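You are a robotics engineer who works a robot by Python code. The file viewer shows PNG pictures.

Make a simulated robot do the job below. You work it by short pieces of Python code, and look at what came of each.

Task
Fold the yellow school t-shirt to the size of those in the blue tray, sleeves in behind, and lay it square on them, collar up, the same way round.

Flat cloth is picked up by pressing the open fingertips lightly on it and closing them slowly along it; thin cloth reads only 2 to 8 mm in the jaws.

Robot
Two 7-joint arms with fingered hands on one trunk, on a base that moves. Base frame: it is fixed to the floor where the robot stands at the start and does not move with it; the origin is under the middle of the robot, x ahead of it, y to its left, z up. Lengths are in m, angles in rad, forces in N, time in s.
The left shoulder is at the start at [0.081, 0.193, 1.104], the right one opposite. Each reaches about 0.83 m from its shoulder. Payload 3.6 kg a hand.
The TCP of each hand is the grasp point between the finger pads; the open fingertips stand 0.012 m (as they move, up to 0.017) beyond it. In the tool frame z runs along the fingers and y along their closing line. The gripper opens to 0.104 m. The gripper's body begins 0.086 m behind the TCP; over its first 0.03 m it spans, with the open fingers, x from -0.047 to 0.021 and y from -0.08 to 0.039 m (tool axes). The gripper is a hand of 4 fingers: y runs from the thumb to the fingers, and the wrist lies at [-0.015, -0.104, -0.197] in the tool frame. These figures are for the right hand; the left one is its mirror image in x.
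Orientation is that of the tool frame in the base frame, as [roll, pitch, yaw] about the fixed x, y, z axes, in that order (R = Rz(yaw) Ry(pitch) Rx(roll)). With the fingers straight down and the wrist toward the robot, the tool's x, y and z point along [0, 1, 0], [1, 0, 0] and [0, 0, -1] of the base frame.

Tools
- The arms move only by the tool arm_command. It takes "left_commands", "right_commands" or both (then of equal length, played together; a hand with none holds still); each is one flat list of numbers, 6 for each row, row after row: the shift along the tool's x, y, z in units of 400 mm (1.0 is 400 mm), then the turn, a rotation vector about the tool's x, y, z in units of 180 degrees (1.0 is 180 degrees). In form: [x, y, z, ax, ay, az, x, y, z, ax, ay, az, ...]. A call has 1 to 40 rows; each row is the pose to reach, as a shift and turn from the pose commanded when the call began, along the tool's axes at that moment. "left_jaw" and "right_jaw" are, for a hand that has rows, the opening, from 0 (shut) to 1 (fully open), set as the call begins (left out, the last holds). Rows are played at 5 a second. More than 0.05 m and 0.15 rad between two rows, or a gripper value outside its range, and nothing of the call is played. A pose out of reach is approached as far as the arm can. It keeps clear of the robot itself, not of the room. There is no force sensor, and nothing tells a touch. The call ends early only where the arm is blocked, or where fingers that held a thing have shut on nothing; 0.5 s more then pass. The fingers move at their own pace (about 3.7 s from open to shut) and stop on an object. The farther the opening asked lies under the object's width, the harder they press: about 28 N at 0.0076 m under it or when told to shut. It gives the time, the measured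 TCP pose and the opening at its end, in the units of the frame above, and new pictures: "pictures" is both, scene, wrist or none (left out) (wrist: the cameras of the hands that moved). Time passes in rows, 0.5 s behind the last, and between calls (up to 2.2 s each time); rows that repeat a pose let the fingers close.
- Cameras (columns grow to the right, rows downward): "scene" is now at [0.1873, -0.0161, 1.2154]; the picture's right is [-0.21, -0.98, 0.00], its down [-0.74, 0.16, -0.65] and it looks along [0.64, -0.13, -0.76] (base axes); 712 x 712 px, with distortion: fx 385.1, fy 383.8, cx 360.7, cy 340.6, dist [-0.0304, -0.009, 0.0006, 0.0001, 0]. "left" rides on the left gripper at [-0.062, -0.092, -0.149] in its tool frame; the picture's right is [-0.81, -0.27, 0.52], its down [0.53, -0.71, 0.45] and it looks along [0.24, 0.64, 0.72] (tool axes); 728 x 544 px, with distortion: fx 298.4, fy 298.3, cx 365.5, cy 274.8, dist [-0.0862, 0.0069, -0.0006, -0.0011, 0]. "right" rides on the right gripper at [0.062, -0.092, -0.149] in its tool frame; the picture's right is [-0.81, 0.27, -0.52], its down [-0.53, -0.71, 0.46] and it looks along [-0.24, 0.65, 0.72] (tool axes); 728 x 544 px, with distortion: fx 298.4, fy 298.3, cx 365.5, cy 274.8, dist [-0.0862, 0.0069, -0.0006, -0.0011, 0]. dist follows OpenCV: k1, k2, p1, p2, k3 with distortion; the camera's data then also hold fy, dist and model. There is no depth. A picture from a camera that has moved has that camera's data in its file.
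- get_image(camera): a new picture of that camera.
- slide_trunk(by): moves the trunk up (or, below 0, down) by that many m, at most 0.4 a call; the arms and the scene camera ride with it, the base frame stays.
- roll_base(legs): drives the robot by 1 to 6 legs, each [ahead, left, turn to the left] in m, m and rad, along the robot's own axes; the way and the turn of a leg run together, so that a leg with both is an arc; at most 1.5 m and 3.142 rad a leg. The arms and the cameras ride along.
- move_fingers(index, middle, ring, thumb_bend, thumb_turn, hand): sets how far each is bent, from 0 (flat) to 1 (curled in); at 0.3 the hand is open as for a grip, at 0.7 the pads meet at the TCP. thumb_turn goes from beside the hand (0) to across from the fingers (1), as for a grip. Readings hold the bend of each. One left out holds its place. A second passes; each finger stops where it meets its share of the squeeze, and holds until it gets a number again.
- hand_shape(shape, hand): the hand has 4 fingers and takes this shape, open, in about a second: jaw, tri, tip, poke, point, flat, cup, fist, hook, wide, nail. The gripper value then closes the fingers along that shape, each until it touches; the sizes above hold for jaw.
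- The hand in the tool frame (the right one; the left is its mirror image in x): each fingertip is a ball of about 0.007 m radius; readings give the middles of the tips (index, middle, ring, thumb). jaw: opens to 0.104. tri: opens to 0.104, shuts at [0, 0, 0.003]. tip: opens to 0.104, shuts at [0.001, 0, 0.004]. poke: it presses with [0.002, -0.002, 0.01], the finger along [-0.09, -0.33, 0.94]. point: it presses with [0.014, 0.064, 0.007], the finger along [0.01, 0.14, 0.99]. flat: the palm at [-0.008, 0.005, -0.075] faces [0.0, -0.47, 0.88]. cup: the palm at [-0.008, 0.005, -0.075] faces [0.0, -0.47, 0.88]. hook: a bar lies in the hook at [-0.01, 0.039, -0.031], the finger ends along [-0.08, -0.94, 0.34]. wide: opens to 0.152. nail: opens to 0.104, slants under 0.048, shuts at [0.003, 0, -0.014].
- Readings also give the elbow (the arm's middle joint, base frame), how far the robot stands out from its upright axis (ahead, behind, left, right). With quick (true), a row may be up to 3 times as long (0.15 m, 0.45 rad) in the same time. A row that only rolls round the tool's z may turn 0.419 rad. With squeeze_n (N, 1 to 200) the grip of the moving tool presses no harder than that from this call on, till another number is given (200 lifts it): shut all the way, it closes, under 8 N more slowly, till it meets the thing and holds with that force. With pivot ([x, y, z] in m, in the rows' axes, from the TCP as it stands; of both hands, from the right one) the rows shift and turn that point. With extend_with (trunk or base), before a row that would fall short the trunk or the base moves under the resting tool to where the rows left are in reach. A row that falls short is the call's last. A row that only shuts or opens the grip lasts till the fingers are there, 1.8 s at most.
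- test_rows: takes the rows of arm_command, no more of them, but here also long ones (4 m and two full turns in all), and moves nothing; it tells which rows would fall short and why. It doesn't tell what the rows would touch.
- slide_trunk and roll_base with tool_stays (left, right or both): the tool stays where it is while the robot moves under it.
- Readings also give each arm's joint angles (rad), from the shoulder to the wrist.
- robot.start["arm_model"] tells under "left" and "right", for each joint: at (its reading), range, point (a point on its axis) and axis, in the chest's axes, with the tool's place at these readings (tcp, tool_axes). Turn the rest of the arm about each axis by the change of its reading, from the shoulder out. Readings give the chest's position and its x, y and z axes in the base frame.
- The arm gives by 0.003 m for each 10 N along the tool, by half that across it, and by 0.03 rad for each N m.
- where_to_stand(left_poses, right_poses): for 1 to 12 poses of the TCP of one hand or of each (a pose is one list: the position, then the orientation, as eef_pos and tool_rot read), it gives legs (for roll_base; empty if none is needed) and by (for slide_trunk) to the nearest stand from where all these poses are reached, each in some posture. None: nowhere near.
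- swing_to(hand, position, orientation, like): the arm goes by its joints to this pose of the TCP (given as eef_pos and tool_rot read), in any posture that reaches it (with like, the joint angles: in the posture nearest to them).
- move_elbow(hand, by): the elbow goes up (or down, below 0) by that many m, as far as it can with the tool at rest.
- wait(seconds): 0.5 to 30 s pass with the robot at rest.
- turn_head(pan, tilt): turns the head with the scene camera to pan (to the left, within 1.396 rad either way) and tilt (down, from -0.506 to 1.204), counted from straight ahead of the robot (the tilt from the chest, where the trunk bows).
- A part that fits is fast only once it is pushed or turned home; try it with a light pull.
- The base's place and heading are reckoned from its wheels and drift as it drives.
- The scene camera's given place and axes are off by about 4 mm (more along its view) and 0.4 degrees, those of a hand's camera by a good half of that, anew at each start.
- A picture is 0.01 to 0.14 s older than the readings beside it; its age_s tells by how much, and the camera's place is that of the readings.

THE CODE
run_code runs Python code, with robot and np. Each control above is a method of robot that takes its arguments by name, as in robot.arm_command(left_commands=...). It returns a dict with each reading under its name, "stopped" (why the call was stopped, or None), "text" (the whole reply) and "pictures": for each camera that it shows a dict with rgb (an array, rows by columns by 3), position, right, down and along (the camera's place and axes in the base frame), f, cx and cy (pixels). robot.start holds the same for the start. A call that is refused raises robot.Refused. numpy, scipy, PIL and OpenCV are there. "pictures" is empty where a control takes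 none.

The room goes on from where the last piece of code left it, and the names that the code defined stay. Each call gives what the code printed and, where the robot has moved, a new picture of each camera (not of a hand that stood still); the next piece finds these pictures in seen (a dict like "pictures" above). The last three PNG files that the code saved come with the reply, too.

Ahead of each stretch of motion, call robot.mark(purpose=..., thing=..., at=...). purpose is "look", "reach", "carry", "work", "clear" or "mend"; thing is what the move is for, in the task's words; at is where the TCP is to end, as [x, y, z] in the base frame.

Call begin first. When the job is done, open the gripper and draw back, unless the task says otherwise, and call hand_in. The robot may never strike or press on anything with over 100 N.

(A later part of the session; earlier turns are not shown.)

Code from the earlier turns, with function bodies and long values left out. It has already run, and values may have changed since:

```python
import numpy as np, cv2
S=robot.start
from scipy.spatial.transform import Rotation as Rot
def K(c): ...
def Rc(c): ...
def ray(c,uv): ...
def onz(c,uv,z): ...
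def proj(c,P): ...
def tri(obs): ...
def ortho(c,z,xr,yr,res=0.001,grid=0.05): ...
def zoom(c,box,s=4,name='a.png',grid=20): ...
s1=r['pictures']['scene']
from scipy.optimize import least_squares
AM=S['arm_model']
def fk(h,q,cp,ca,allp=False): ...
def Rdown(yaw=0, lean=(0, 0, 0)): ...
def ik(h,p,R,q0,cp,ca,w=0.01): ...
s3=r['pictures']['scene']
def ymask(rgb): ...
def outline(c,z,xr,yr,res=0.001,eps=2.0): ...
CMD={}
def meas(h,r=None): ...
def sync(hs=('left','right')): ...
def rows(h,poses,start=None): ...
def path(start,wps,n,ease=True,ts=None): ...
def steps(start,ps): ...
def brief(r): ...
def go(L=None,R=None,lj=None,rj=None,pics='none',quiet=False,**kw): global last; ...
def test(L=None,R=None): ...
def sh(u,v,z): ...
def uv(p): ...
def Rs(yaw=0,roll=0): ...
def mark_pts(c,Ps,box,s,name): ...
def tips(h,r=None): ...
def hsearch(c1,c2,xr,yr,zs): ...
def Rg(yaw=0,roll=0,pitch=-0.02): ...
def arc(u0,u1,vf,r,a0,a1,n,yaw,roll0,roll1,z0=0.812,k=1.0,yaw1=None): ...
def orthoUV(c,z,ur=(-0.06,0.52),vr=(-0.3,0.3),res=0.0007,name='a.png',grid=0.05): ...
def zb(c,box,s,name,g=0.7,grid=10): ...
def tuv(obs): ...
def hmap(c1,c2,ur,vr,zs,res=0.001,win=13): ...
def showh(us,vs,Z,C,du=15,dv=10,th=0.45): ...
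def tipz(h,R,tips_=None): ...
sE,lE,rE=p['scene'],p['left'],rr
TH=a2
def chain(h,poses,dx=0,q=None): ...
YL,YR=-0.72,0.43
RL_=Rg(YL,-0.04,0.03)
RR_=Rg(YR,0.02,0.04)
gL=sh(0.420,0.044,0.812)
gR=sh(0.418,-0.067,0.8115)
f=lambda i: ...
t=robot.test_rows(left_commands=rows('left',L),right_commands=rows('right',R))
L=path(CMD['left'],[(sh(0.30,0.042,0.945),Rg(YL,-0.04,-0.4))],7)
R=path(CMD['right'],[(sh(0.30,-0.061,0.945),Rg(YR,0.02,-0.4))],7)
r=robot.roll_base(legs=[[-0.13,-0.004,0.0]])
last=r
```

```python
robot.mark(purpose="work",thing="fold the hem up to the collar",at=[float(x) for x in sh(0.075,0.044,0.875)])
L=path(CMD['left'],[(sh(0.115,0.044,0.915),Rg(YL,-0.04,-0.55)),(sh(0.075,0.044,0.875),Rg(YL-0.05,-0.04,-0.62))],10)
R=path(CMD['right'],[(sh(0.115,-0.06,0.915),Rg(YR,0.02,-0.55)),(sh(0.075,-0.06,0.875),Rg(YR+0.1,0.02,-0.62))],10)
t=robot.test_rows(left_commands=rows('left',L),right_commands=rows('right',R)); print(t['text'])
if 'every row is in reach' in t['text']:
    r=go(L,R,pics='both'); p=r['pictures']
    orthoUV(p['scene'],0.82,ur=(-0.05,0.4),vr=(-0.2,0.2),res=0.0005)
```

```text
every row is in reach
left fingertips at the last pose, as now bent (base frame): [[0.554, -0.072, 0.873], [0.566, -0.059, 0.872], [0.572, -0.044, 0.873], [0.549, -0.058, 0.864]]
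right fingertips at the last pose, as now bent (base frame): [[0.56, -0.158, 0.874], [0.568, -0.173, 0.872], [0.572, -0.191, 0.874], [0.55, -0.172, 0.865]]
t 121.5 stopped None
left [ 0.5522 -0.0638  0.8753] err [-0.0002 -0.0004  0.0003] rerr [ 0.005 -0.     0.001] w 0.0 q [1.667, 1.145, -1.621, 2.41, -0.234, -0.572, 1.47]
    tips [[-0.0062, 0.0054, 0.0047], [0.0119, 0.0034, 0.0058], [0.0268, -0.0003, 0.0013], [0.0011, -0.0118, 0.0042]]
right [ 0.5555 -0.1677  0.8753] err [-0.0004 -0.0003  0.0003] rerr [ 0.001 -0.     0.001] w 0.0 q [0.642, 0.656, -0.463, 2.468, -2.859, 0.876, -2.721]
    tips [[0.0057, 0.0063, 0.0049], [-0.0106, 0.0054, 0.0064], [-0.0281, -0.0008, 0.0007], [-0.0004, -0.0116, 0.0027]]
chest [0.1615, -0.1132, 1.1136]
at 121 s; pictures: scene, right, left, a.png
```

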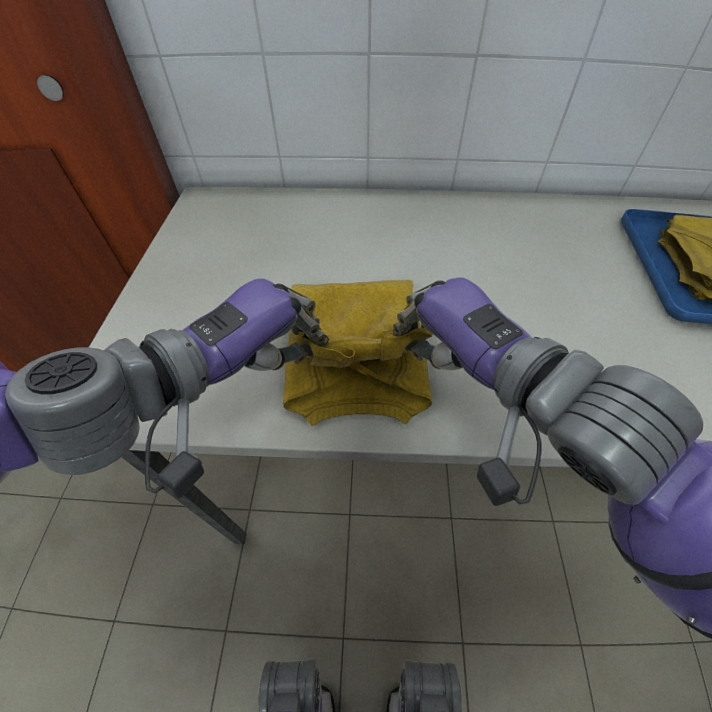

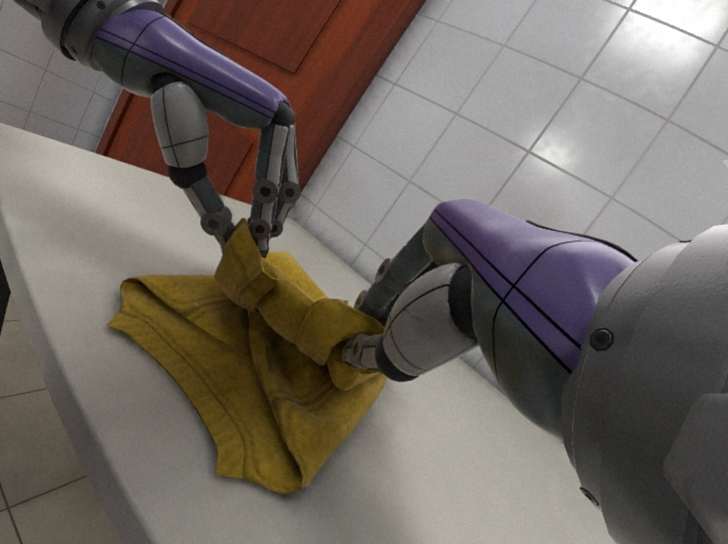

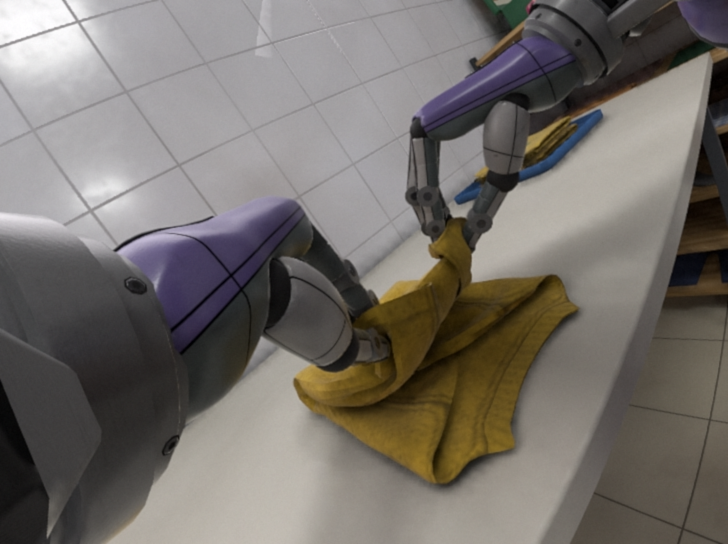

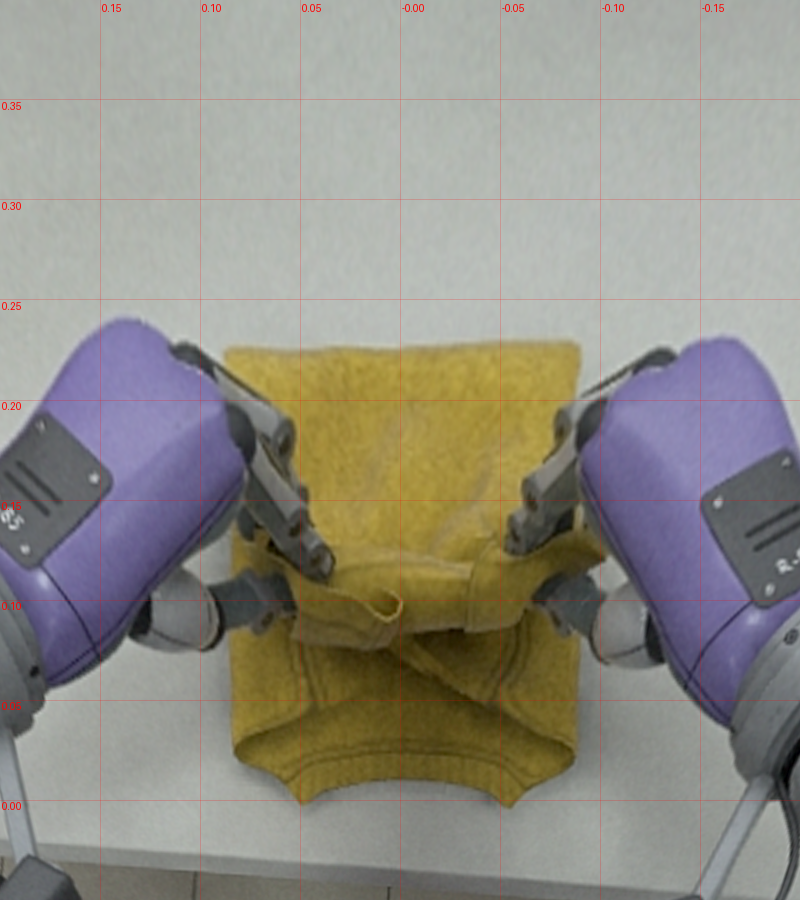

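```python
robot.mark(purpose="work",thing="fold the hem up to the collar",at=[float(x) for x in sh(0.06,0.045,0.852)])
RL_=Rg(YL+0.05,-0.04,-0.92); RR_=Rg(YR+0.05,0.02,-0.92)
L=path(CMD['left'],[(sh(0.06,0.045,0.853),RL_)],5); R=path(CMD['right'],[(sh(0.06,-0.06,0.853),RR_)],5)
Lt=[(sh(0.0,0.05,0.858),RL_)]; Rt=[(sh(0.0,-0.065,0.858),RR_)]
t=robot.test_rows(left_commands=rows('left',L+Lt),right_commands=rows('right',R+Rt)); print(t['text'])
```

```text
right hand would fall short: row 4, 5, 6 (row 4: joint 5, 7 at its end (1 is at the shoulder); short by 0.007 m and 0.07 rad; another posture of the arm reaches the last pose; with extend_with the robot looks for a place from which the rows are in reach)
left fingertips at the last pose, as now bent (base frame): [[0.481, -0.069, 0.859], [0.491, -0.055, 0.856], [0.495, -0.039, 0.856], [0.476, -0.058, 0.846]]
right fingertips at the last pose, as now bent (base frame): [[0.485, -0.166, 0.86], [0.494, -0.181, 0.858], [0.496, -0.199, 0.857], [0.478, -0.177, 0.847]]
at 122 s; pictures: scene
```

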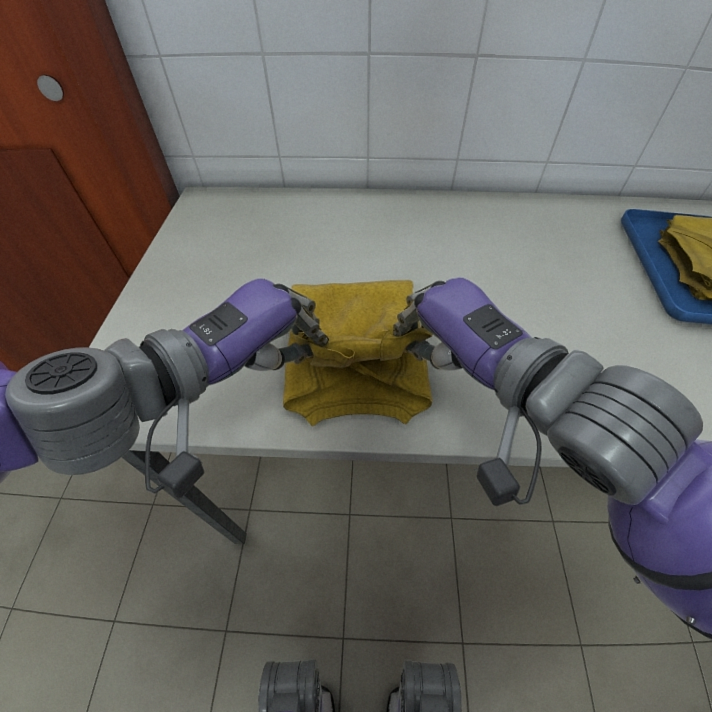

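```python
for yr,ro,pt in((0.48,0.02,-0.78),(0.4,0.02,-0.9),(0.35,-0.1,-0.9),(0.48,-0.12,-0.9),(0.3,0.02,-0.9)):
    RR_=Rg(yr,ro,pt); R=path(CMD['right'],[(sh(0.06,-0.06,0.853),RR_)],5)
    t=robot.test_rows(left_commands=rows('left',L),right_commands=rows('right',R)); print(yr,ro,pt,t['text'].split('left fingertips')[0])
```

```text
0.48 0.02 -0.78 right hand would fall short: row 5 (row 5: joint 5, 7 at its end (1 is at the shoulder); short by 0.005 m and 0.035 rad; another posture of the arm reaches the last pose; with extend_with the robot looks for a place from which the rows are in reach)

0.4 0.02 -0.9 right hand would fall short: row 3, 4, 5 (row 3: joint 5, 7 at its end (1 is at the shoulder); short by 0.007 m and 0.087 rad; another posture of the arm reaches the last pose; with extend_with the robot looks for a place from which the rows are in reach)

0.35 -0.1 -0.9 right hand would fall short: row 2, 3, 4, 5 (row 2: joint 4, 5, 7 at its end (1 is at the shoulder); short by 0.004 m and 0.035 rad; another posture of the arm reaches the last pose; with extend_with the robot looks for a place from which the rows are in reach)

0.48 -0.12 -0.9 right hand would fall short: row 3, 4, 5 (row 3: joint 5, 7 at its end (1 is at the shoulder); short by 0.006 m and 0.052 rad; another posture of the arm reaches the last pose; with extend_with the robot looks for a place from which the rows are in reach)

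0.3 0.02 -0.9 right hand would fall short: row 2, 3, 4, 5 (row 2: joint 4, 5, 7 at its end (1 is at the shoulder); short by 0.004 m and 0.052 rad; another posture of the arm reaches the last pose; with extend_with the robot looks for a place from which the rows are in reach)
at 122 s; pictures: scene
```

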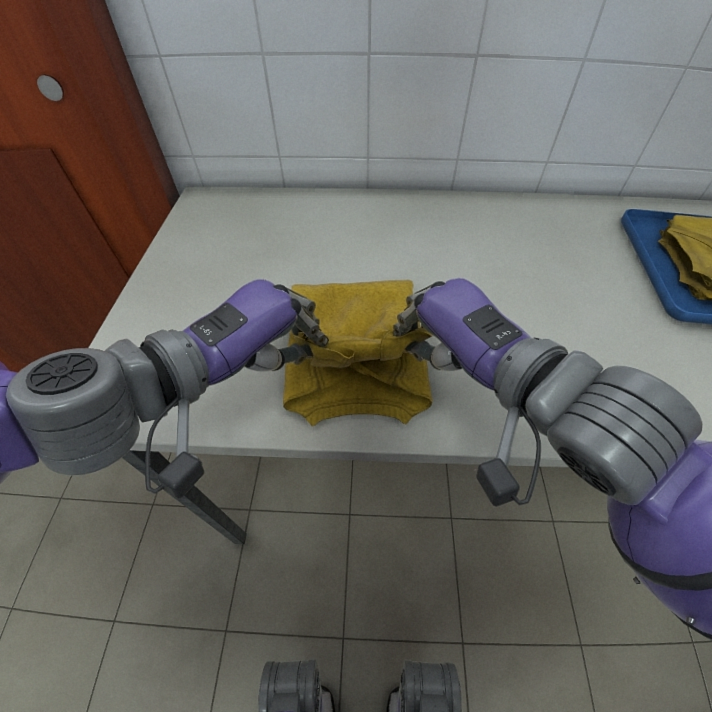

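```python
ok=False
for yr,ro,pt in((0.6,0.12,-0.88),(0.65,0.2,-0.85),(0.6,0.12,-0.78),(0.55,0.08,-0.7)):
    RR_=Rg(yr,ro,pt); R=path(CMD['right'],[(sh(0.06,-0.06,0.853),RR_)],5)
    t=robot.test_rows(left_commands=rows('left',L),right_commands=rows('right',R)); print(yr,ro,pt,t['text'].split('left fingertips')[0])
    if 'every row is in reach' in t['text']: ok=True; break
if ok:
    r=go(L,R,pics='both'); p=r['pictures']
    orthoUV(p['scene'],0.82,ur=(-0.05,0.3),vr=(-0.2,0.2),res=0.0005)
```

```text
0.6 0.12 -0.88 every row is in reach

t 123.7 stopped None
left [ 0.5383 -0.0632  0.8523] err [ 0.0009 -0.0003 -0.0007] rerr [-0.001  0.001 -0.001] w 0.0 q [1.169, 1.096, -1.442, 2.332, -1.127, -0.705, 1.965]
    tips [[-0.0062, 0.0054, 0.0047], [0.0119, 0.0034, 0.0058], [0.0268, -0.0003, 0.0013], [0.0011, -0.0118, 0.0042]]
right [ 0.5403 -0.1677  0.8528] err [-0.0007  0.0002 -0.0002] rerr [-0.002  0.006  0.   ] w 0.0 q [0.326, 0.637, -0.367, 2.316, -2.861, 0.201, -2.843]
    tips [[0.0057, 0.0063, 0.0049], [-0.0106, 0.0054, 0.0064], [-0.0281, -0.0008, 0.0007], [0.0002, -0.0114, 0.0032]]
chest [0.1615, -0.1131, 1.1131]
at 124 s; pictures: scene, right, left, a.png
```

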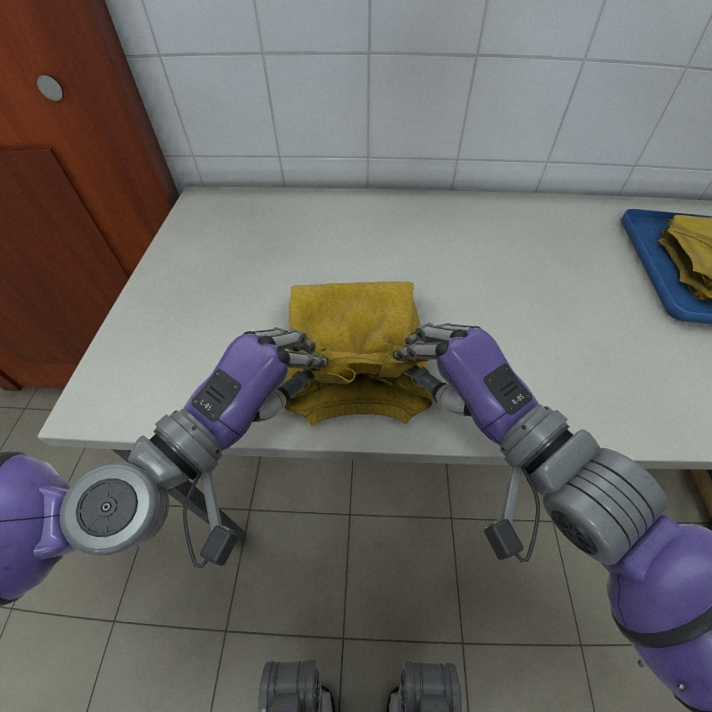

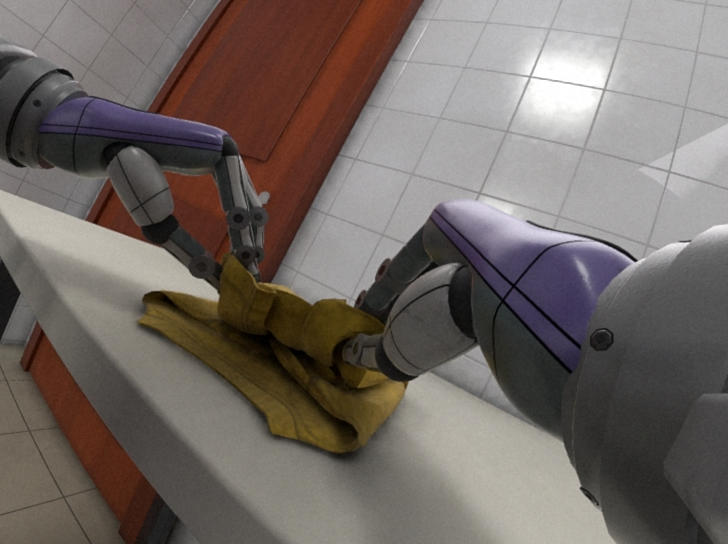

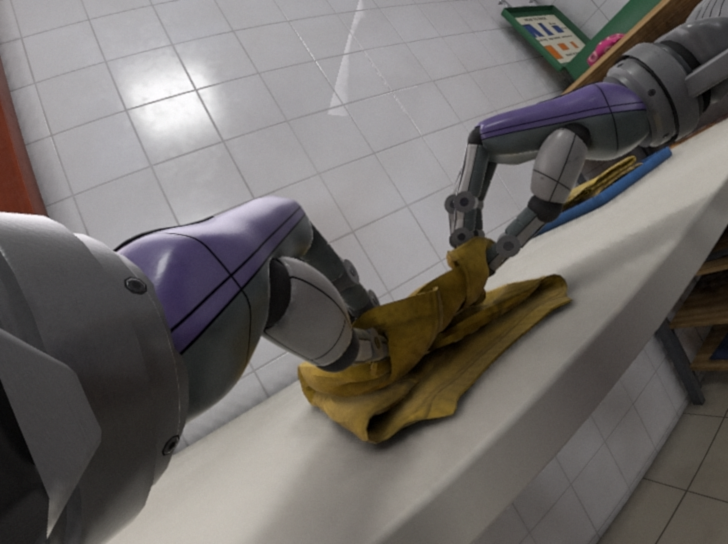

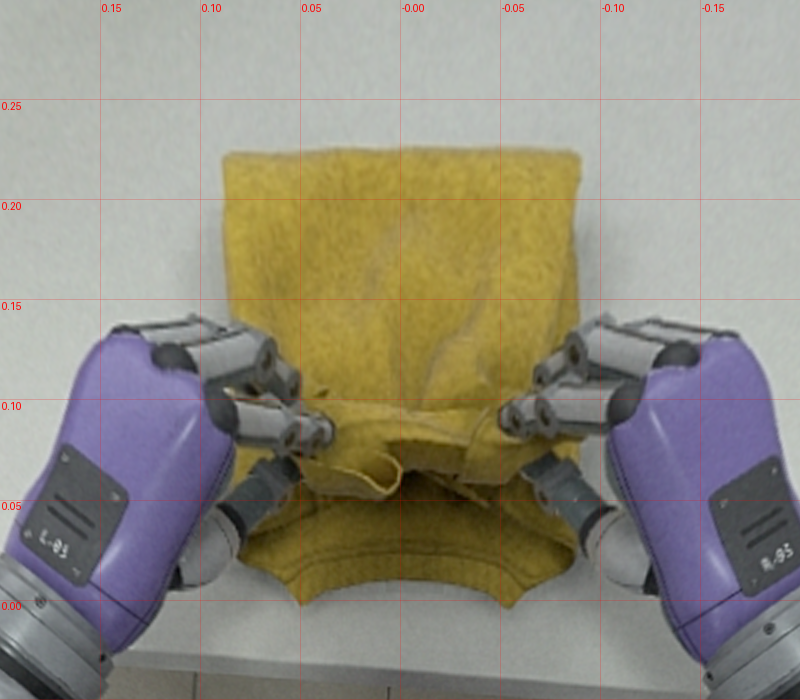

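```python
robot.mark(purpose="clear",thing="let go of the hem",at=[float(x) for x in sh(0.0,0.06,0.86)])
ok=False
for yr,ro,pt in((0.62,0.15,-0.88),(0.68,0.22,-0.85),(0.72,0.3,-0.85)):
    L=[CMD['left']]*3+path(CMD['left'],[(sh(0.005,0.05,0.851),RL_)],8)
    R=[CMD['right']]*3+path(CMD['right'],[(sh(0.005,-0.065,0.851),Rg(yr,ro,pt))],8)
    t=robot.test_rows(left_commands=rows('left',L),right_commands=rows('right',R)); print(yr,ro,pt,t['text'].split('left fingertips')[0])
    if 'every row is in reach' in t['text']: ok=True; break
if ok:
    r=go(L,R,0.2,0.2,pics='both'); p=r['pictures']
    orthoUV(p['scene'],0.82,ur=(-0.05,0.3),vr=(-0.2,0.2),res=0.0005)
```

```text
0.62 0.15 -0.88 every row is in reach

t 127.1 stopped None
left [ 0.4833 -0.0601  0.8512] err [ 0.0011 -0.0003  0.0002] rerr [-0.002  0.002 -0.001] w 0.02 q [1.065, 1.157, -1.513, 2.447, -1.258, -0.803, 1.943]
    tips [[-0.0064, 0.0177, 0.0041], [0.0102, 0.0169, 0.0042], [0.0279, 0.0174, 0.0001], [0.0003, -0.0196, 0.0031]]
right [ 0.4862 -0.1754  0.851 ] err [ 0.     -0.0006  0.    ] rerr [ 0.003 -0.002 -0.003] w 0.0215 q [0.087, 0.674, -0.293, 2.405, -2.878, 0.066, -2.873]
    tips [[0.0063, 0.0177, 0.0046], [-0.0106, 0.0177, 0.0038], [-0.0284, 0.0181, -0.0002], [-0.0005, -0.0195, 0.0026]]
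chest [0.1613, -0.1132, 1.1141]
at 127 s; pictures: scene, right, left, a.png
```

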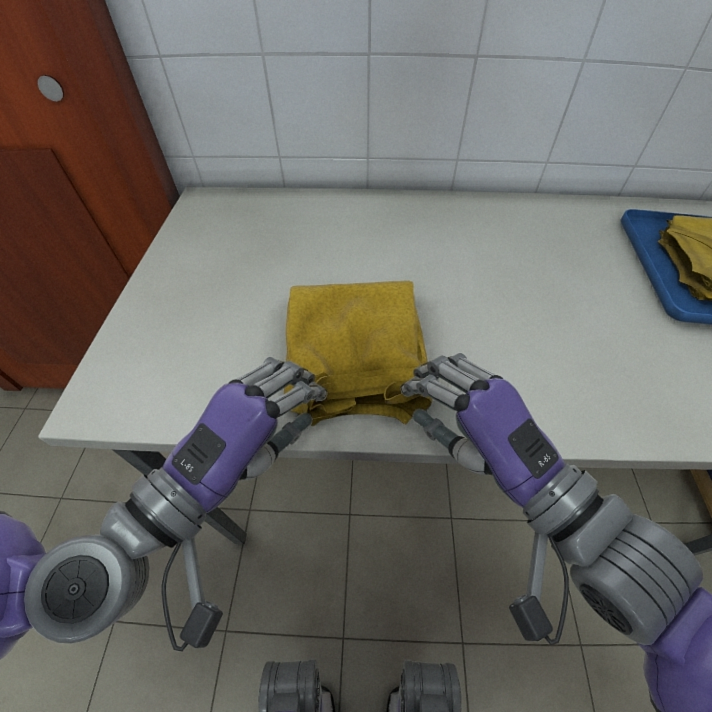

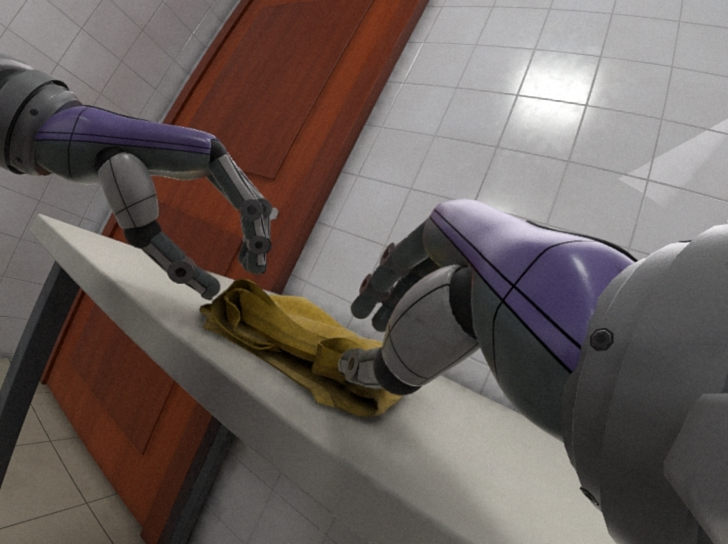

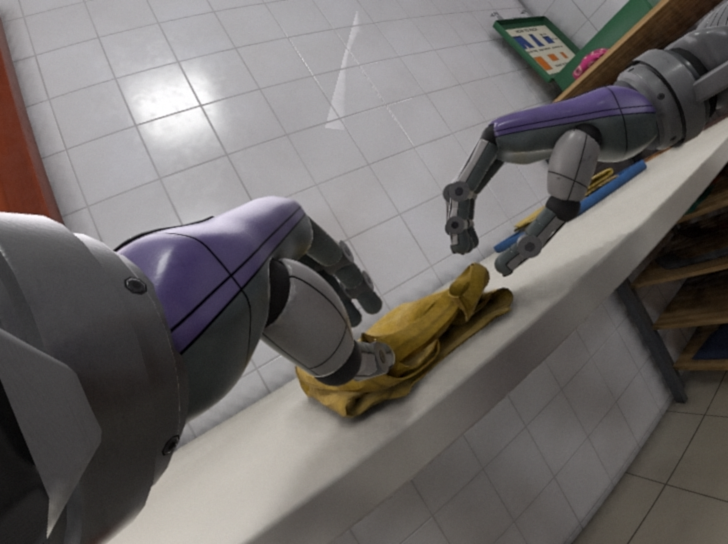

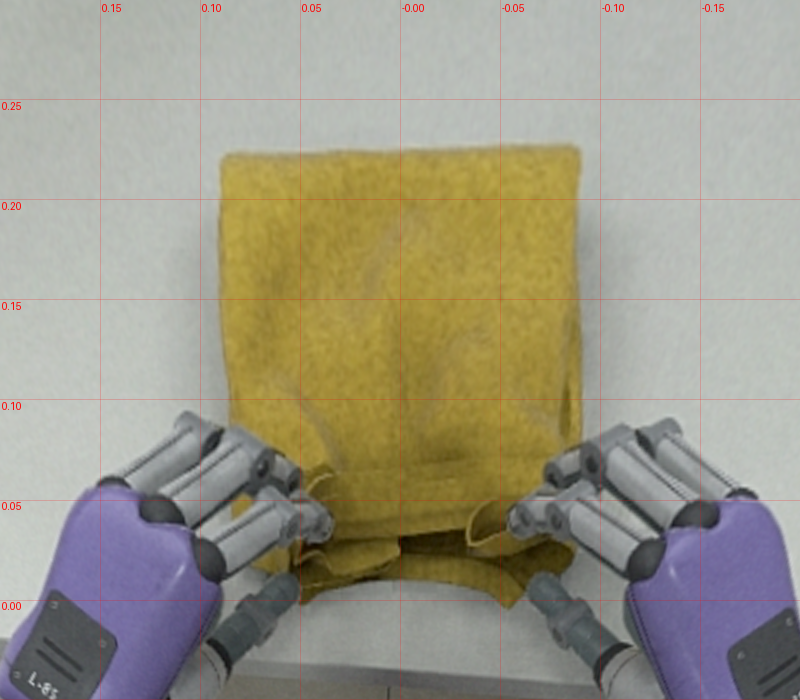

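```python
sH=p['scene']
print('shelf post foot / table corner',onz(s1,(660,266),0.80),onz(s3,(582,277),0.80))
print('shelf far post top',tri([(s3,(396,72)),(lE,(286,62))]))
print('shelf edge under table end',tri([(s1,(505,146)),(s3,(394,158))]))
for c,q in((s1,(611,501)),(s1,(625,513))): print('floor',onz(c,q,0.0))
cp1=np.array(last['chest position'])
def Rw(yaw,pitch=0,roll=0): # world yaw; pitch<0 leans the wrist back and down
    return Rot.from_euler('z',yaw).as_matrix()@Rot.from_euler('x',roll).as_matrix()@Rot.from_euler('y',pitch).as_matrix()@Rdown(0)
def chain2(h,poses,q):
    for p_,R_,b in poses:
        Rz=Rot.from_euler('z',b[2]).as_matrix(); cpb=np.r_[b[0],b[1],0]+Rz@np.array([0.0644,0,1.1143]); cab=(Rz@np.array(S['chest axes']).T).T
        q,e1,e2=ik(h,np.array(p_),R_,q,cpb,cab); Ps=fk(h,q,cpb,cab,True)[2]
        print(np.round(p_,3),b,'err %.3f %.2f'%(e1,e2),q.round(2),'elbow',Ps[3].round(2),'wrist',Ps[5].round(2))
    return q
b0=(0.096,-0.114,0)
for b1 in((0.24,-0.62,0),(0.24,-0.70,0.0),(0.26,-0.72,0.25)):
    q=chain2('right',[(sh(0.2,0,0.92),Rw(TH,0.15),b0),(sh(0.2,0,0.815),Rw(TH,0.19),b0),(sh(0.12,0,1.07),Rw(TH,0),b0),((0.76,-0.61,1.07),Rw(1.5,0),b1),((0.755,-0.72,0.99),Rw(1.5,-0.4),b1),((0.75,-0.81,0.87),Rw(1.5,-0.85),b1)],np.array([1.8,0.5,-1.3,1.7,0.7,-1.3,0.9])); print()
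```

```text
shelf post foot / table corner [ 0.4113 -1.0692  0.8   ] [ 0.4105 -1.0544  0.8   ]
shelf far post top (array([ 1.1311, -1.4538,  1.0683]), [0.046, 0.046])
shelf edge under table end (array([ 0.9613, -1.151 ,  0.9387]), [0.0009, 0.0009])
floor [ 0.197  -1.0951  0.    ]
floor [ 0.1464 -1.0925  0.    ]
[ 0.679 -0.103  0.92 ] (0.096, -0.114, 0) err 0.000 0.00 [ 1.94  0.29 -1.21  1.56  0.91 -1.65  1.09] elbow [ 0.48 -0.37  1.05] wrist [ 0.61 -0.12  1.13]
[ 0.679 -0.103  0.815] (0.096, -0.114, 0) err 0.000 0.00 [ 1.78  0.29 -1.31  1.49  0.81 -1.48  1.09] elbow [ 0.47 -0.37  1.  ] wrist [ 0.61 -0.12  1.03]
[ 0.599 -0.106  1.07 ] (0.096, -0.114, 0) err 0.000 0.00 [ 2.17  0.31 -1.06  1.88  1.07 -1.96  1.28] elbow [ 0.48 -0.38  1.13] wrist [ 0.5  -0.12  1.27]
[ 0.76 -0.61  1.07] (0.24, -0.62, 0) err 0.000 0.00 [ 1.96  0.26 -0.7   1.47  1.53 -1.76 -0.37] elbow [ 0.63 -0.88  1.07] wrist [ 0.77 -0.72  1.27]
[ 0.755 -0.72   0.99 ] (0.24, -0.62, 0) err 0.000 0.00 [ 1.43  0.55 -0.3   1.68  1.71 -1.6  -0.7 ] elbow [ 0.55 -0.97  0.95] wrist [ 0.76 -0.89  1.13]
[ 0.75 -0.81  0.87] (0.24, -0.62, 0) err 0.000 0.00 [ 1.04  0.51  0.05  1.3   1.96 -1.69 -1.32] elbow [ 0.47 -0.97  0.87] wrist [ 0.75 -1.03  0.92]

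[ 0.679 -0.103  0.92 ] (0.096, -0.114, 0) err 0.000 0.00 [ 1.94  0.29 -1.21  1.56  0.91 -1.65  1.09] elbow [ 0.48 -0.37  1.05] wrist [ 0.61 -0.12  1.13]
[ 0.679 -0.103  0.815] (0.096, -0.114, 0) err 0.000 0.00 [ 1.78  0.29 -1.31  1.49  0.81 -1.48  1.09] elbow [ 0.47 -0.37  1.  ] wrist [ 0.61 -0.12  1.03]
[ 0.599 -0.106  1.07 ] (0.096, -0.114, 0) err 0.000 0.00 [ 2.17  0.31 -1.06  1.88  1.07 -1.96  1.28] elbow [ 0.48 -0.38  1.13] wrist [ 0.5  -0.12  1.27]
[ 0.76 -0.61  1.07] (0.24, -0.7, 0.0) err 0.000 0.00 [ 2.03  0.09 -0.79  1.34  1.47 -1.67 -0.33] elbow [ 0.63 -0.9   1.09] wrist [ 0.77 -0.72  1.27]
[ 0.755 -0.72   0.99 ] (0.24, -0.7, 0.0) err 0.000 0.00 [ 1.49  0.44 -0.45  1.71  1.61 -1.48 -0.58] elbow [ 0.57 -1.01  0.95] wrist [ 0.76 -0.89  1.13]
[ 0.75 -0.81  0.87] (0.24, -0.7, 0.0) err 0.000 0.00 [ 1.    0.42 -0.06  1.47  1.9  -1.52 -1.25] elbow [ 0.47 -1.02  0.86] wrist [ 0.75 -1.03  0.92]

[ 0.679 -0.103  0.92 ] (0.096, -0.114, 0) err 0.000 0.00 [ 1.94  0.29 -1.21  1.56  0.91 -1.65  1.09] elbow [ 0.48 -0.37  1.05] wrist [ 0.61 -0.12  1.13]
[ 0.679 -0.103  0.815] (0.096, -0.114, 0) err 0.000 0.00 [ 1.78  0.29 -1.31  1.49  0.81 -1.48  1.09] elbow [ 0.47 -0.37  1.  ] wrist [ 0.61 -0.12  1.03]
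[ 0.599 -0.106  1.07 ] (0.096, -0.114, 0) err 0.000 0.00 [ 2.17  0.31 -1.06  1.88  1.07 -1.96  1.28] elbow [ 0.48 -0.38  1.13] wrist [ 0.5  -0.12  1.27]
[ 0.76 -0.61  1.07] (0.26, -0.72, 0.25) err 0.000 0.00 [ 1.94  0.4  -0.72  1.66  1.49 -1.71 -0.1 ] elbow [ 0.7  -0.91  1.07] wrist [ 0.77 -0.72  1.27]
[ 0.755 -0.72   0.99 ] (0.26, -0.72, 0.25) err 0.000 0.00 [ 1.23  0.68 -0.16  2.01  1.62 -1.48 -0.43] elbow [ 0.6  -1.03  0.93] wrist [ 0.76 -0.89  1.13]
[ 0.75 -0.81  0.87] (0.26, -0.72, 0.25) err 0.000 0.00 [ 0.67  0.44  0.37  1.75  1.89 -1.55 -1.15] elbow [ 0.48 -1.01  0.83] wrist [ 0.75 -1.03  0.92]
at 127 s; pictures: none, as the robot has not moved
```

```python
def chest(b,dz=0):
    Rz=Rot.from_euler('z',b[2]).as_matrix(); return np.r_[b[0],b[1],dz]+Rz@np.array([0.0644,0,1.1143]),(Rz@np.array(S['chest axes']).T).T
def ikel(h,p_,R_,q0,cpb,cab,ez):
    rg=np.array(AM[h]['range'])
    def f(q):
        a,B,Ps=fk(h,q,cpb,cab,True); return np.r_[(a-p_)*10,Rot.from_matrix(B@R_.T).as_rotvec()*2,0.3*(Ps[3][2]-ez)]
    s=least_squares(f,np.clip(q0,rg[:,0]+.04,rg[:,1]-.04),bounds=(rg[:,0]+.03,rg[:,1]-.03),max_nfev=80); e=f(s.x)
    return s.x,np.linalg.norm(e[:6]),fk(h,s.x,cpb,cab,True)[2]
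for b in((0.24,-0.62,0),(0.24,-0.68,0),(0.27,-0.66,0.15),(0.2,-0.66,0)):
  for pt in(-0.6,-0.85):
    for ez in(0.93,1.0):
        q,e,Ps=ikel('right',np.array((0.75,-0.81,0.87)),Rw(1.5,pt),np.array([1.04,0.51,0.05,1.3,1.96,-1.69,-1.32]),*chest(b),ez)
        print(b,pt,'err %.3f'%e,q.round(2),Ps[3].round(2),Ps[5].round(2))
w=robot.where_to_stand(right_poses=[[0.76,-0.61,1.07]+list(Rot.from_matrix(Rw(1.5,0)).as_euler('xyz')),[0.75,-0.81,0.87]+list(Rot.from_matrix(Rw(1.5,-0.8)).as_euler('xyz'))]); print(w['text'])
```

```text
(0.24, -0.62, 0) -0.6 err 0.000 [ 1.14  0.8  -0.36  1.44  2.09 -1.43 -1.29] [ 0.47 -1.03  0.93] [ 0.75 -1.01  0.97]
(0.24, -0.62, 0) -0.6 err 0.000 [ 1.43  1.03 -0.96  1.44  2.48 -1.19 -1.5 ] [ 0.47 -1.07  1.  ] [ 0.75 -1.01  0.97]
(0.24, -0.62, 0) -0.85 err 0.000 [ 1.12  0.83 -0.47  1.3   2.41 -1.4  -1.52] [ 0.46 -1.03  0.93] [ 0.75 -1.03  0.92]
(0.24, -0.62, 0) -0.85 err 0.000 [ 1.44  1.02 -1.09  1.3   2.83 -1.26 -1.78] [ 0.47 -1.06  0.99] [ 0.75 -1.03  0.92]
(0.24, -0.68, 0) -0.6 err 0.000 [ 1.18  0.79 -0.51  1.55  2.08 -1.26 -1.22] [ 0.47 -1.08  0.93] [ 0.75 -1.01  0.97]
(0.24, -0.68, 0) -0.6 err 0.000 [ 1.5   0.99 -1.07  1.55  2.46 -1.02 -1.44] [ 0.48 -1.12  1.  ] [ 0.75 -1.01  0.97]
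(0.24, -0.68, 0) -0.85 err 0.000 [ 1.16  0.82 -0.61  1.44  2.44 -1.21 -1.51] [ 0.47 -1.09  0.93] [ 0.75 -1.03  0.92]
(0.24, -0.68, 0) -0.85 err 0.000 [ 1.47  0.98 -1.16  1.44  2.83 -1.08 -1.77] [ 0.48 -1.12  0.99] [ 0.75 -1.03  0.92]
(0.27, -0.66, 0.15) -0.6 err 0.000 [ 0.73  0.96 -0.07  1.75  2.14 -1.26 -1.23] [ 0.47 -1.08  0.93] [ 0.75 -1.01  0.97]
(0.27, -0.66, 0.15) -0.6 err 0.000 [ 0.88  1.23 -0.46  1.75  2.45 -1.04 -1.44] [ 0.48 -1.12  1.  ] [ 0.75 -1.01  0.97]
(0.27, -0.66, 0.15) -0.85 err 0.000 [ 0.68  0.98 -0.14  1.63  2.46 -1.22 -1.51] [ 0.47 -1.08  0.93] [ 0.75 -1.03  0.92]
(0.27, -0.66, 0.15) -0.85 err 0.000 [ 0.91  1.23 -0.62  1.63  2.83 -1.08 -1.79] [ 0.48 -1.11  1.  ] [ 0.75 -1.03  0.92]
(0.2, -0.66, 0) -0.6 err 0.000 [ 1.28  0.67 -0.45  1.31  2.01 -1.42 -1.28] [ 0.47 -1.04  0.93] [ 0.75 -1.01  0.97]
(0.2, -0.66, 0) -0.6 err 0.000 [ 1.58  0.89 -1.08  1.31  2.47 -1.16 -1.49] [ 0.47 -1.08  1.  ] [ 0.75 -1.01  0.97]
(0.2, -0.66, 0) -0.85 err 0.000 [ 1.27  0.7  -0.56  1.17  2.35 -1.38 -1.52] [ 0.46 -1.04  0.93] [ 0.75 -1.03  0.92]
(0.2, -0.66, 0) -0.85 err 0.000 [ 1.56  0.87 -1.19  1.17  2.83 -1.23 -1.77] [ 0.47 -1.07  0.99] [ 0.75 -1.03  0.92]
legs: [[0.3, -0.375, 0.0]]
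by: 0.0
at 127 s; pictures: scene
```

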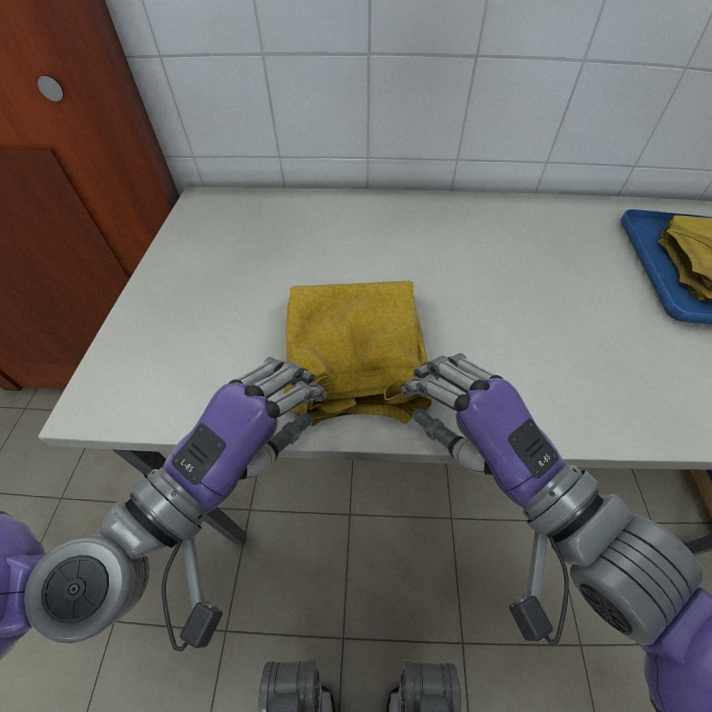

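```python
robot.mark(purpose="clear",thing="the folded t-shirt",at=[0.53,-0.19,0.96])
L=path(CMD['left'],[((0.478,-0.03,0.895),RL_),((0.52,0.13,0.97),Rw(-1.0,-0.3,0.0))],12)
R=path(CMD['right'],[((0.49,-0.18,0.90),CMD['right'][1]),((0.55,-0.185,0.96),CMD['right'][1])],12)
print(steps(CMD['left'],L),steps(CMD['right'],R))
t=robot.test_rows(left_commands=rows('left',L),right_commands=rows('right',R)); print(t['text'])
if 'every row is in reach' in t['text']:
    r=go(L,R,0.3,0.46,pics='both'); p=r['pictures']
    orthoUV(p['scene'],0.82,ur=(-0.05,0.3),vr=(-0.2,0.2),res=0.0005)
    cpb,cab=np.array(last['chest position']),last['chest axes']
    q1,e1,e2=ik('right',sh(0.2,0,0.95),Rw(TH,0.1),np.array([1.94,0.29,-1.21,1.56,0.91,-1.65,1.09]),cpb,cab); q0=np.array(last['right_joint angles']); print(q1,e1)
    for s_ in np.linspace(0,1,9):
        a,B,Ps=fk('right',q0+(q1-q0)*s_,cpb,cab,True); print(a.round(3),B[:,2].round(2),Ps[5].round(2))
```

```text
(np.float64(0.025), 0.1) (np.float64(0.014), 0.0)
left hand would fall short: row 2, 3, 4, 5, 6, 7, 8, 9, 10, 11, 12 (row 2: joint 4 at its end (1 is at the shoulder); short by 0.009 m and 0.0 rad; another posture of the arm reaches the last pose; with extend_with the robot looks for a place from which the rows are in reach)
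right hand would fall short: row 5, 6, 7, 8, 9, 10, 11 (row 5: joint 4, 5 at its end (1 is at the shoulder); short by 0.014 m and 0.0 rad; another posture of the arm reaches the last pose; with extend_with the robot looks for a place from which the rows are in reach)
left fingertips at the last pose, as now bent (base frame): [[0.526, 0.111, 0.971], [0.54, 0.121, 0.971], [0.554, 0.13, 0.975], [0.512, 0.144, 0.961]]
right fingertips at the last pose, as now bent (base frame): [[0.558, -0.173, 0.973], [0.569, -0.187, 0.971], [0.577, -0.202, 0.971], [0.542, -0.189, 0.943]]
at 127 s; pictures: scene
```

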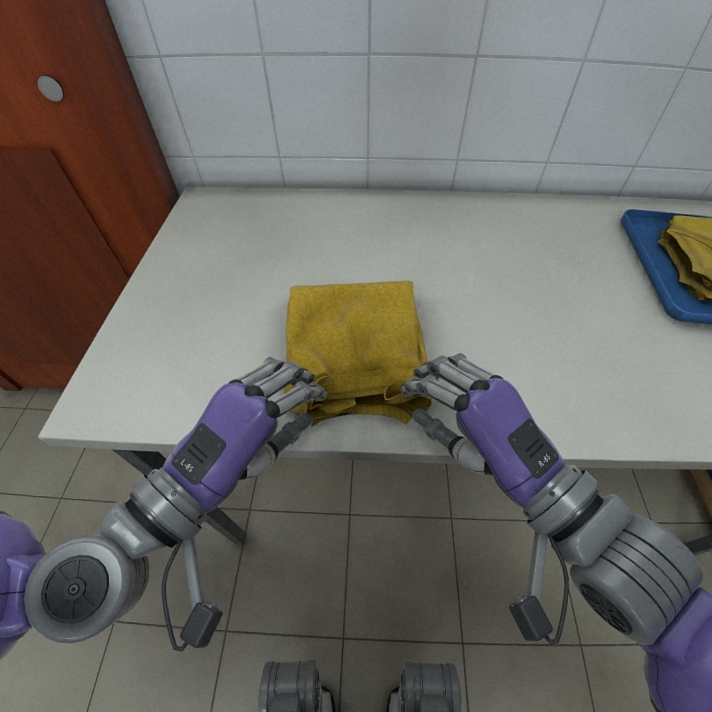

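```python
robot.mark(purpose="clear",thing="the folded t-shirt",at=[0.486,-0.175,0.911])
r=robot.slide_trunk(by=0.06); last=r; sync(); print(r['text'])
```

```text
time: 128.4
left_eef_pos: [0.4827, -0.0605, 0.9099]
left_tool_rot: [2.195, 0.029, 0.936]
left_grip_width: 0.02
left_shape: jaw
left_bend: [0.61, 0.62, 0.62, 0.62, 1.0]
left_fingertips: [[-0.0064, 0.0177, 0.0041], [0.0102, 0.0169, 0.0042], [0.0279, 0.0174, 0.0001], [0.0003, -0.0196, 0.0031]]
left_joint angles: [0.271, 0.93, -0.644, 2.429, -1.079, -0.372, 1.609]
left_elbow: [0.148, 0.319, 0.961]
right_eef_pos: [0.4854, -0.1753, 0.9103]
right_tool_rot: [2.172, -0.124, 2.229]
right_grip_width: 0.0215
right_shape: jaw
right_bend: [0.62, 0.62, 0.62, 0.62, 1.0]
right_fingertips: [[0.0063, 0.0177, 0.0046], [-0.0106, 0.0177, 0.0038], [-0.0284, 0.0181, -0.0002], [-0.0005, -0.0195, 0.0026]]
right_joint angles: [0.061, 0.677, -0.304, 2.391, -2.878, 0.082, -2.85]
right_elbow: [0.086, -0.494, 0.924]
trunk travel left (down, up): [-0.394, 0.142]
robot x, y, heading: [0.0954, -0.114, -0.005]
stands out: [0.43, 0.26, 0.51, 0.46]
chest position: [0.1508, -0.1131, 1.1709]
chest axes: [[0.8775, -0.0044, -0.4796], [0.005, 1.0, 0.0], [0.4796, -0.0024, 0.8775]]
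head pan, tilt: [0.0, 0.901]
at 128 s; pictures: scene, right, left
```

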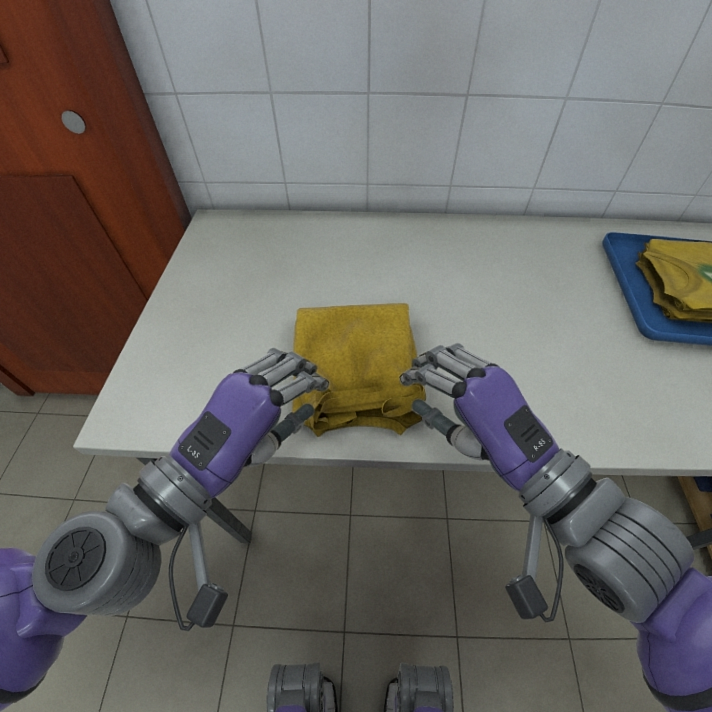

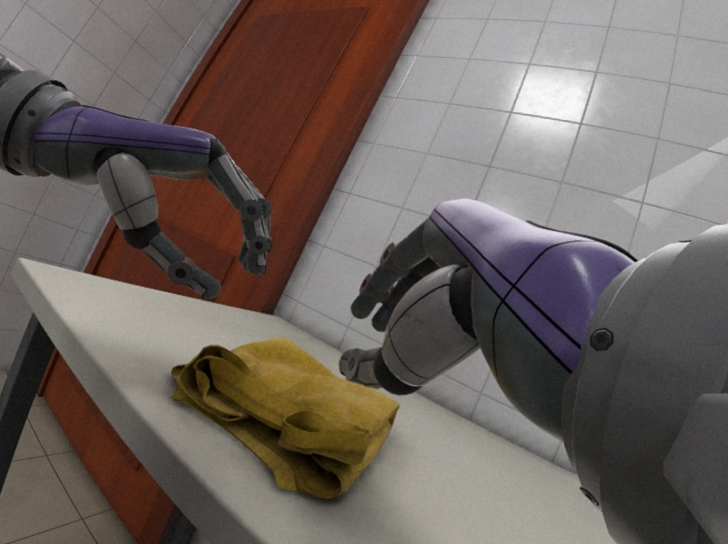

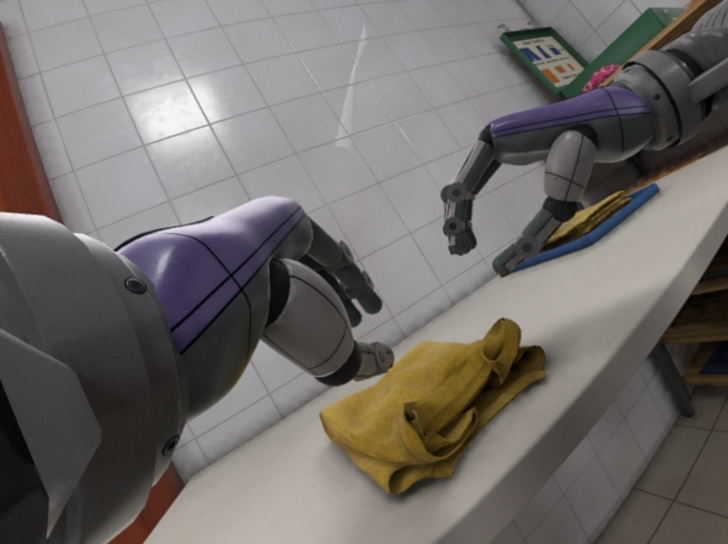

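```python
zb(seen['right'],(150,320,420,510),4,'a.png',grid=0); zb(seen['left'],(300,300,570,510),4,'b.png',grid=0)
cpb,cab=np.array(last['chest position']),last['chest axes']
q1,e1,e2=ik('right',sh(0.2,0,0.93),Rw(TH,0.1),np.array([1.8,0.3,-1.2,1.5,0.9,-1.5,1.09]),cpb,cab); q0=np.array(last['right_joint angles']); print(q1,e1)
for s_ in np.linspace(0,1,11):
    a,B,Ps=fk('right',q0+(q1-q0)*s_,cpb,cab,True); print(a.round(3),B[:,2].round(2),Ps[5].round(2))
L=path(CMD['left'],[((0.54,-0.01,0.925),RL_),((0.58,0.14,0.97),Rw(-1.0,-0.2,0.0))],11)
print(steps(CMD['left'],L)); test(L,None)
```

```text
[ 1.7967  0.3037 -1.2762  1.5664  0.8073 -1.5382  1.1139] 5.263801785735668e-07
[ 0.485 -0.175  0.91 ] [ 0.61  0.56 -0.56] [ 0.32 -0.32  0.93]
[ 0.5   -0.144  0.976] [ 0.39  0.91 -0.17] [ 0.35 -0.31  0.93]
[ 0.529 -0.151  1.042] [0.24 0.9  0.38] [ 0.39 -0.29  0.93]
[ 0.576 -0.183  1.084] [0.26 0.55 0.8 ] [ 0.42 -0.27  0.94]
[ 0.636 -0.215  1.088] [0.44 0.06 0.9 ] [ 0.46 -0.25  0.96]
[ 0.696 -0.226  1.061] [ 0.68 -0.33  0.65] [ 0.49 -0.22  0.98]
[ 0.739 -0.212  1.015] [ 0.85 -0.51  0.17] [ 0.52 -0.2   1.  ]
[ 0.756 -0.18   0.969] [ 0.81 -0.47 -0.35] [ 0.54 -0.18  1.03]
[ 0.746 -0.146  0.936] [ 0.57 -0.33 -0.75] [ 0.56 -0.16  1.06]
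[ 0.717 -0.118  0.922] [ 0.23 -0.16 -0.96] [ 0.58 -0.14  1.1 ]
[ 0.679 -0.103  0.93 ] [-0.1 -0.  -1. ] [ 0.6  -0.12  1.14]
(np.float64(0.028), 0.13)
every row is in reach
left fingertips at the last pose, as now bent (base frame): [[0.586, 0.122, 0.97], [0.6, 0.132, 0.97], [0.614, 0.141, 0.974], [0.571, 0.156, 0.964]]
at 128 s; pictures: scene, a.png, b.png
```

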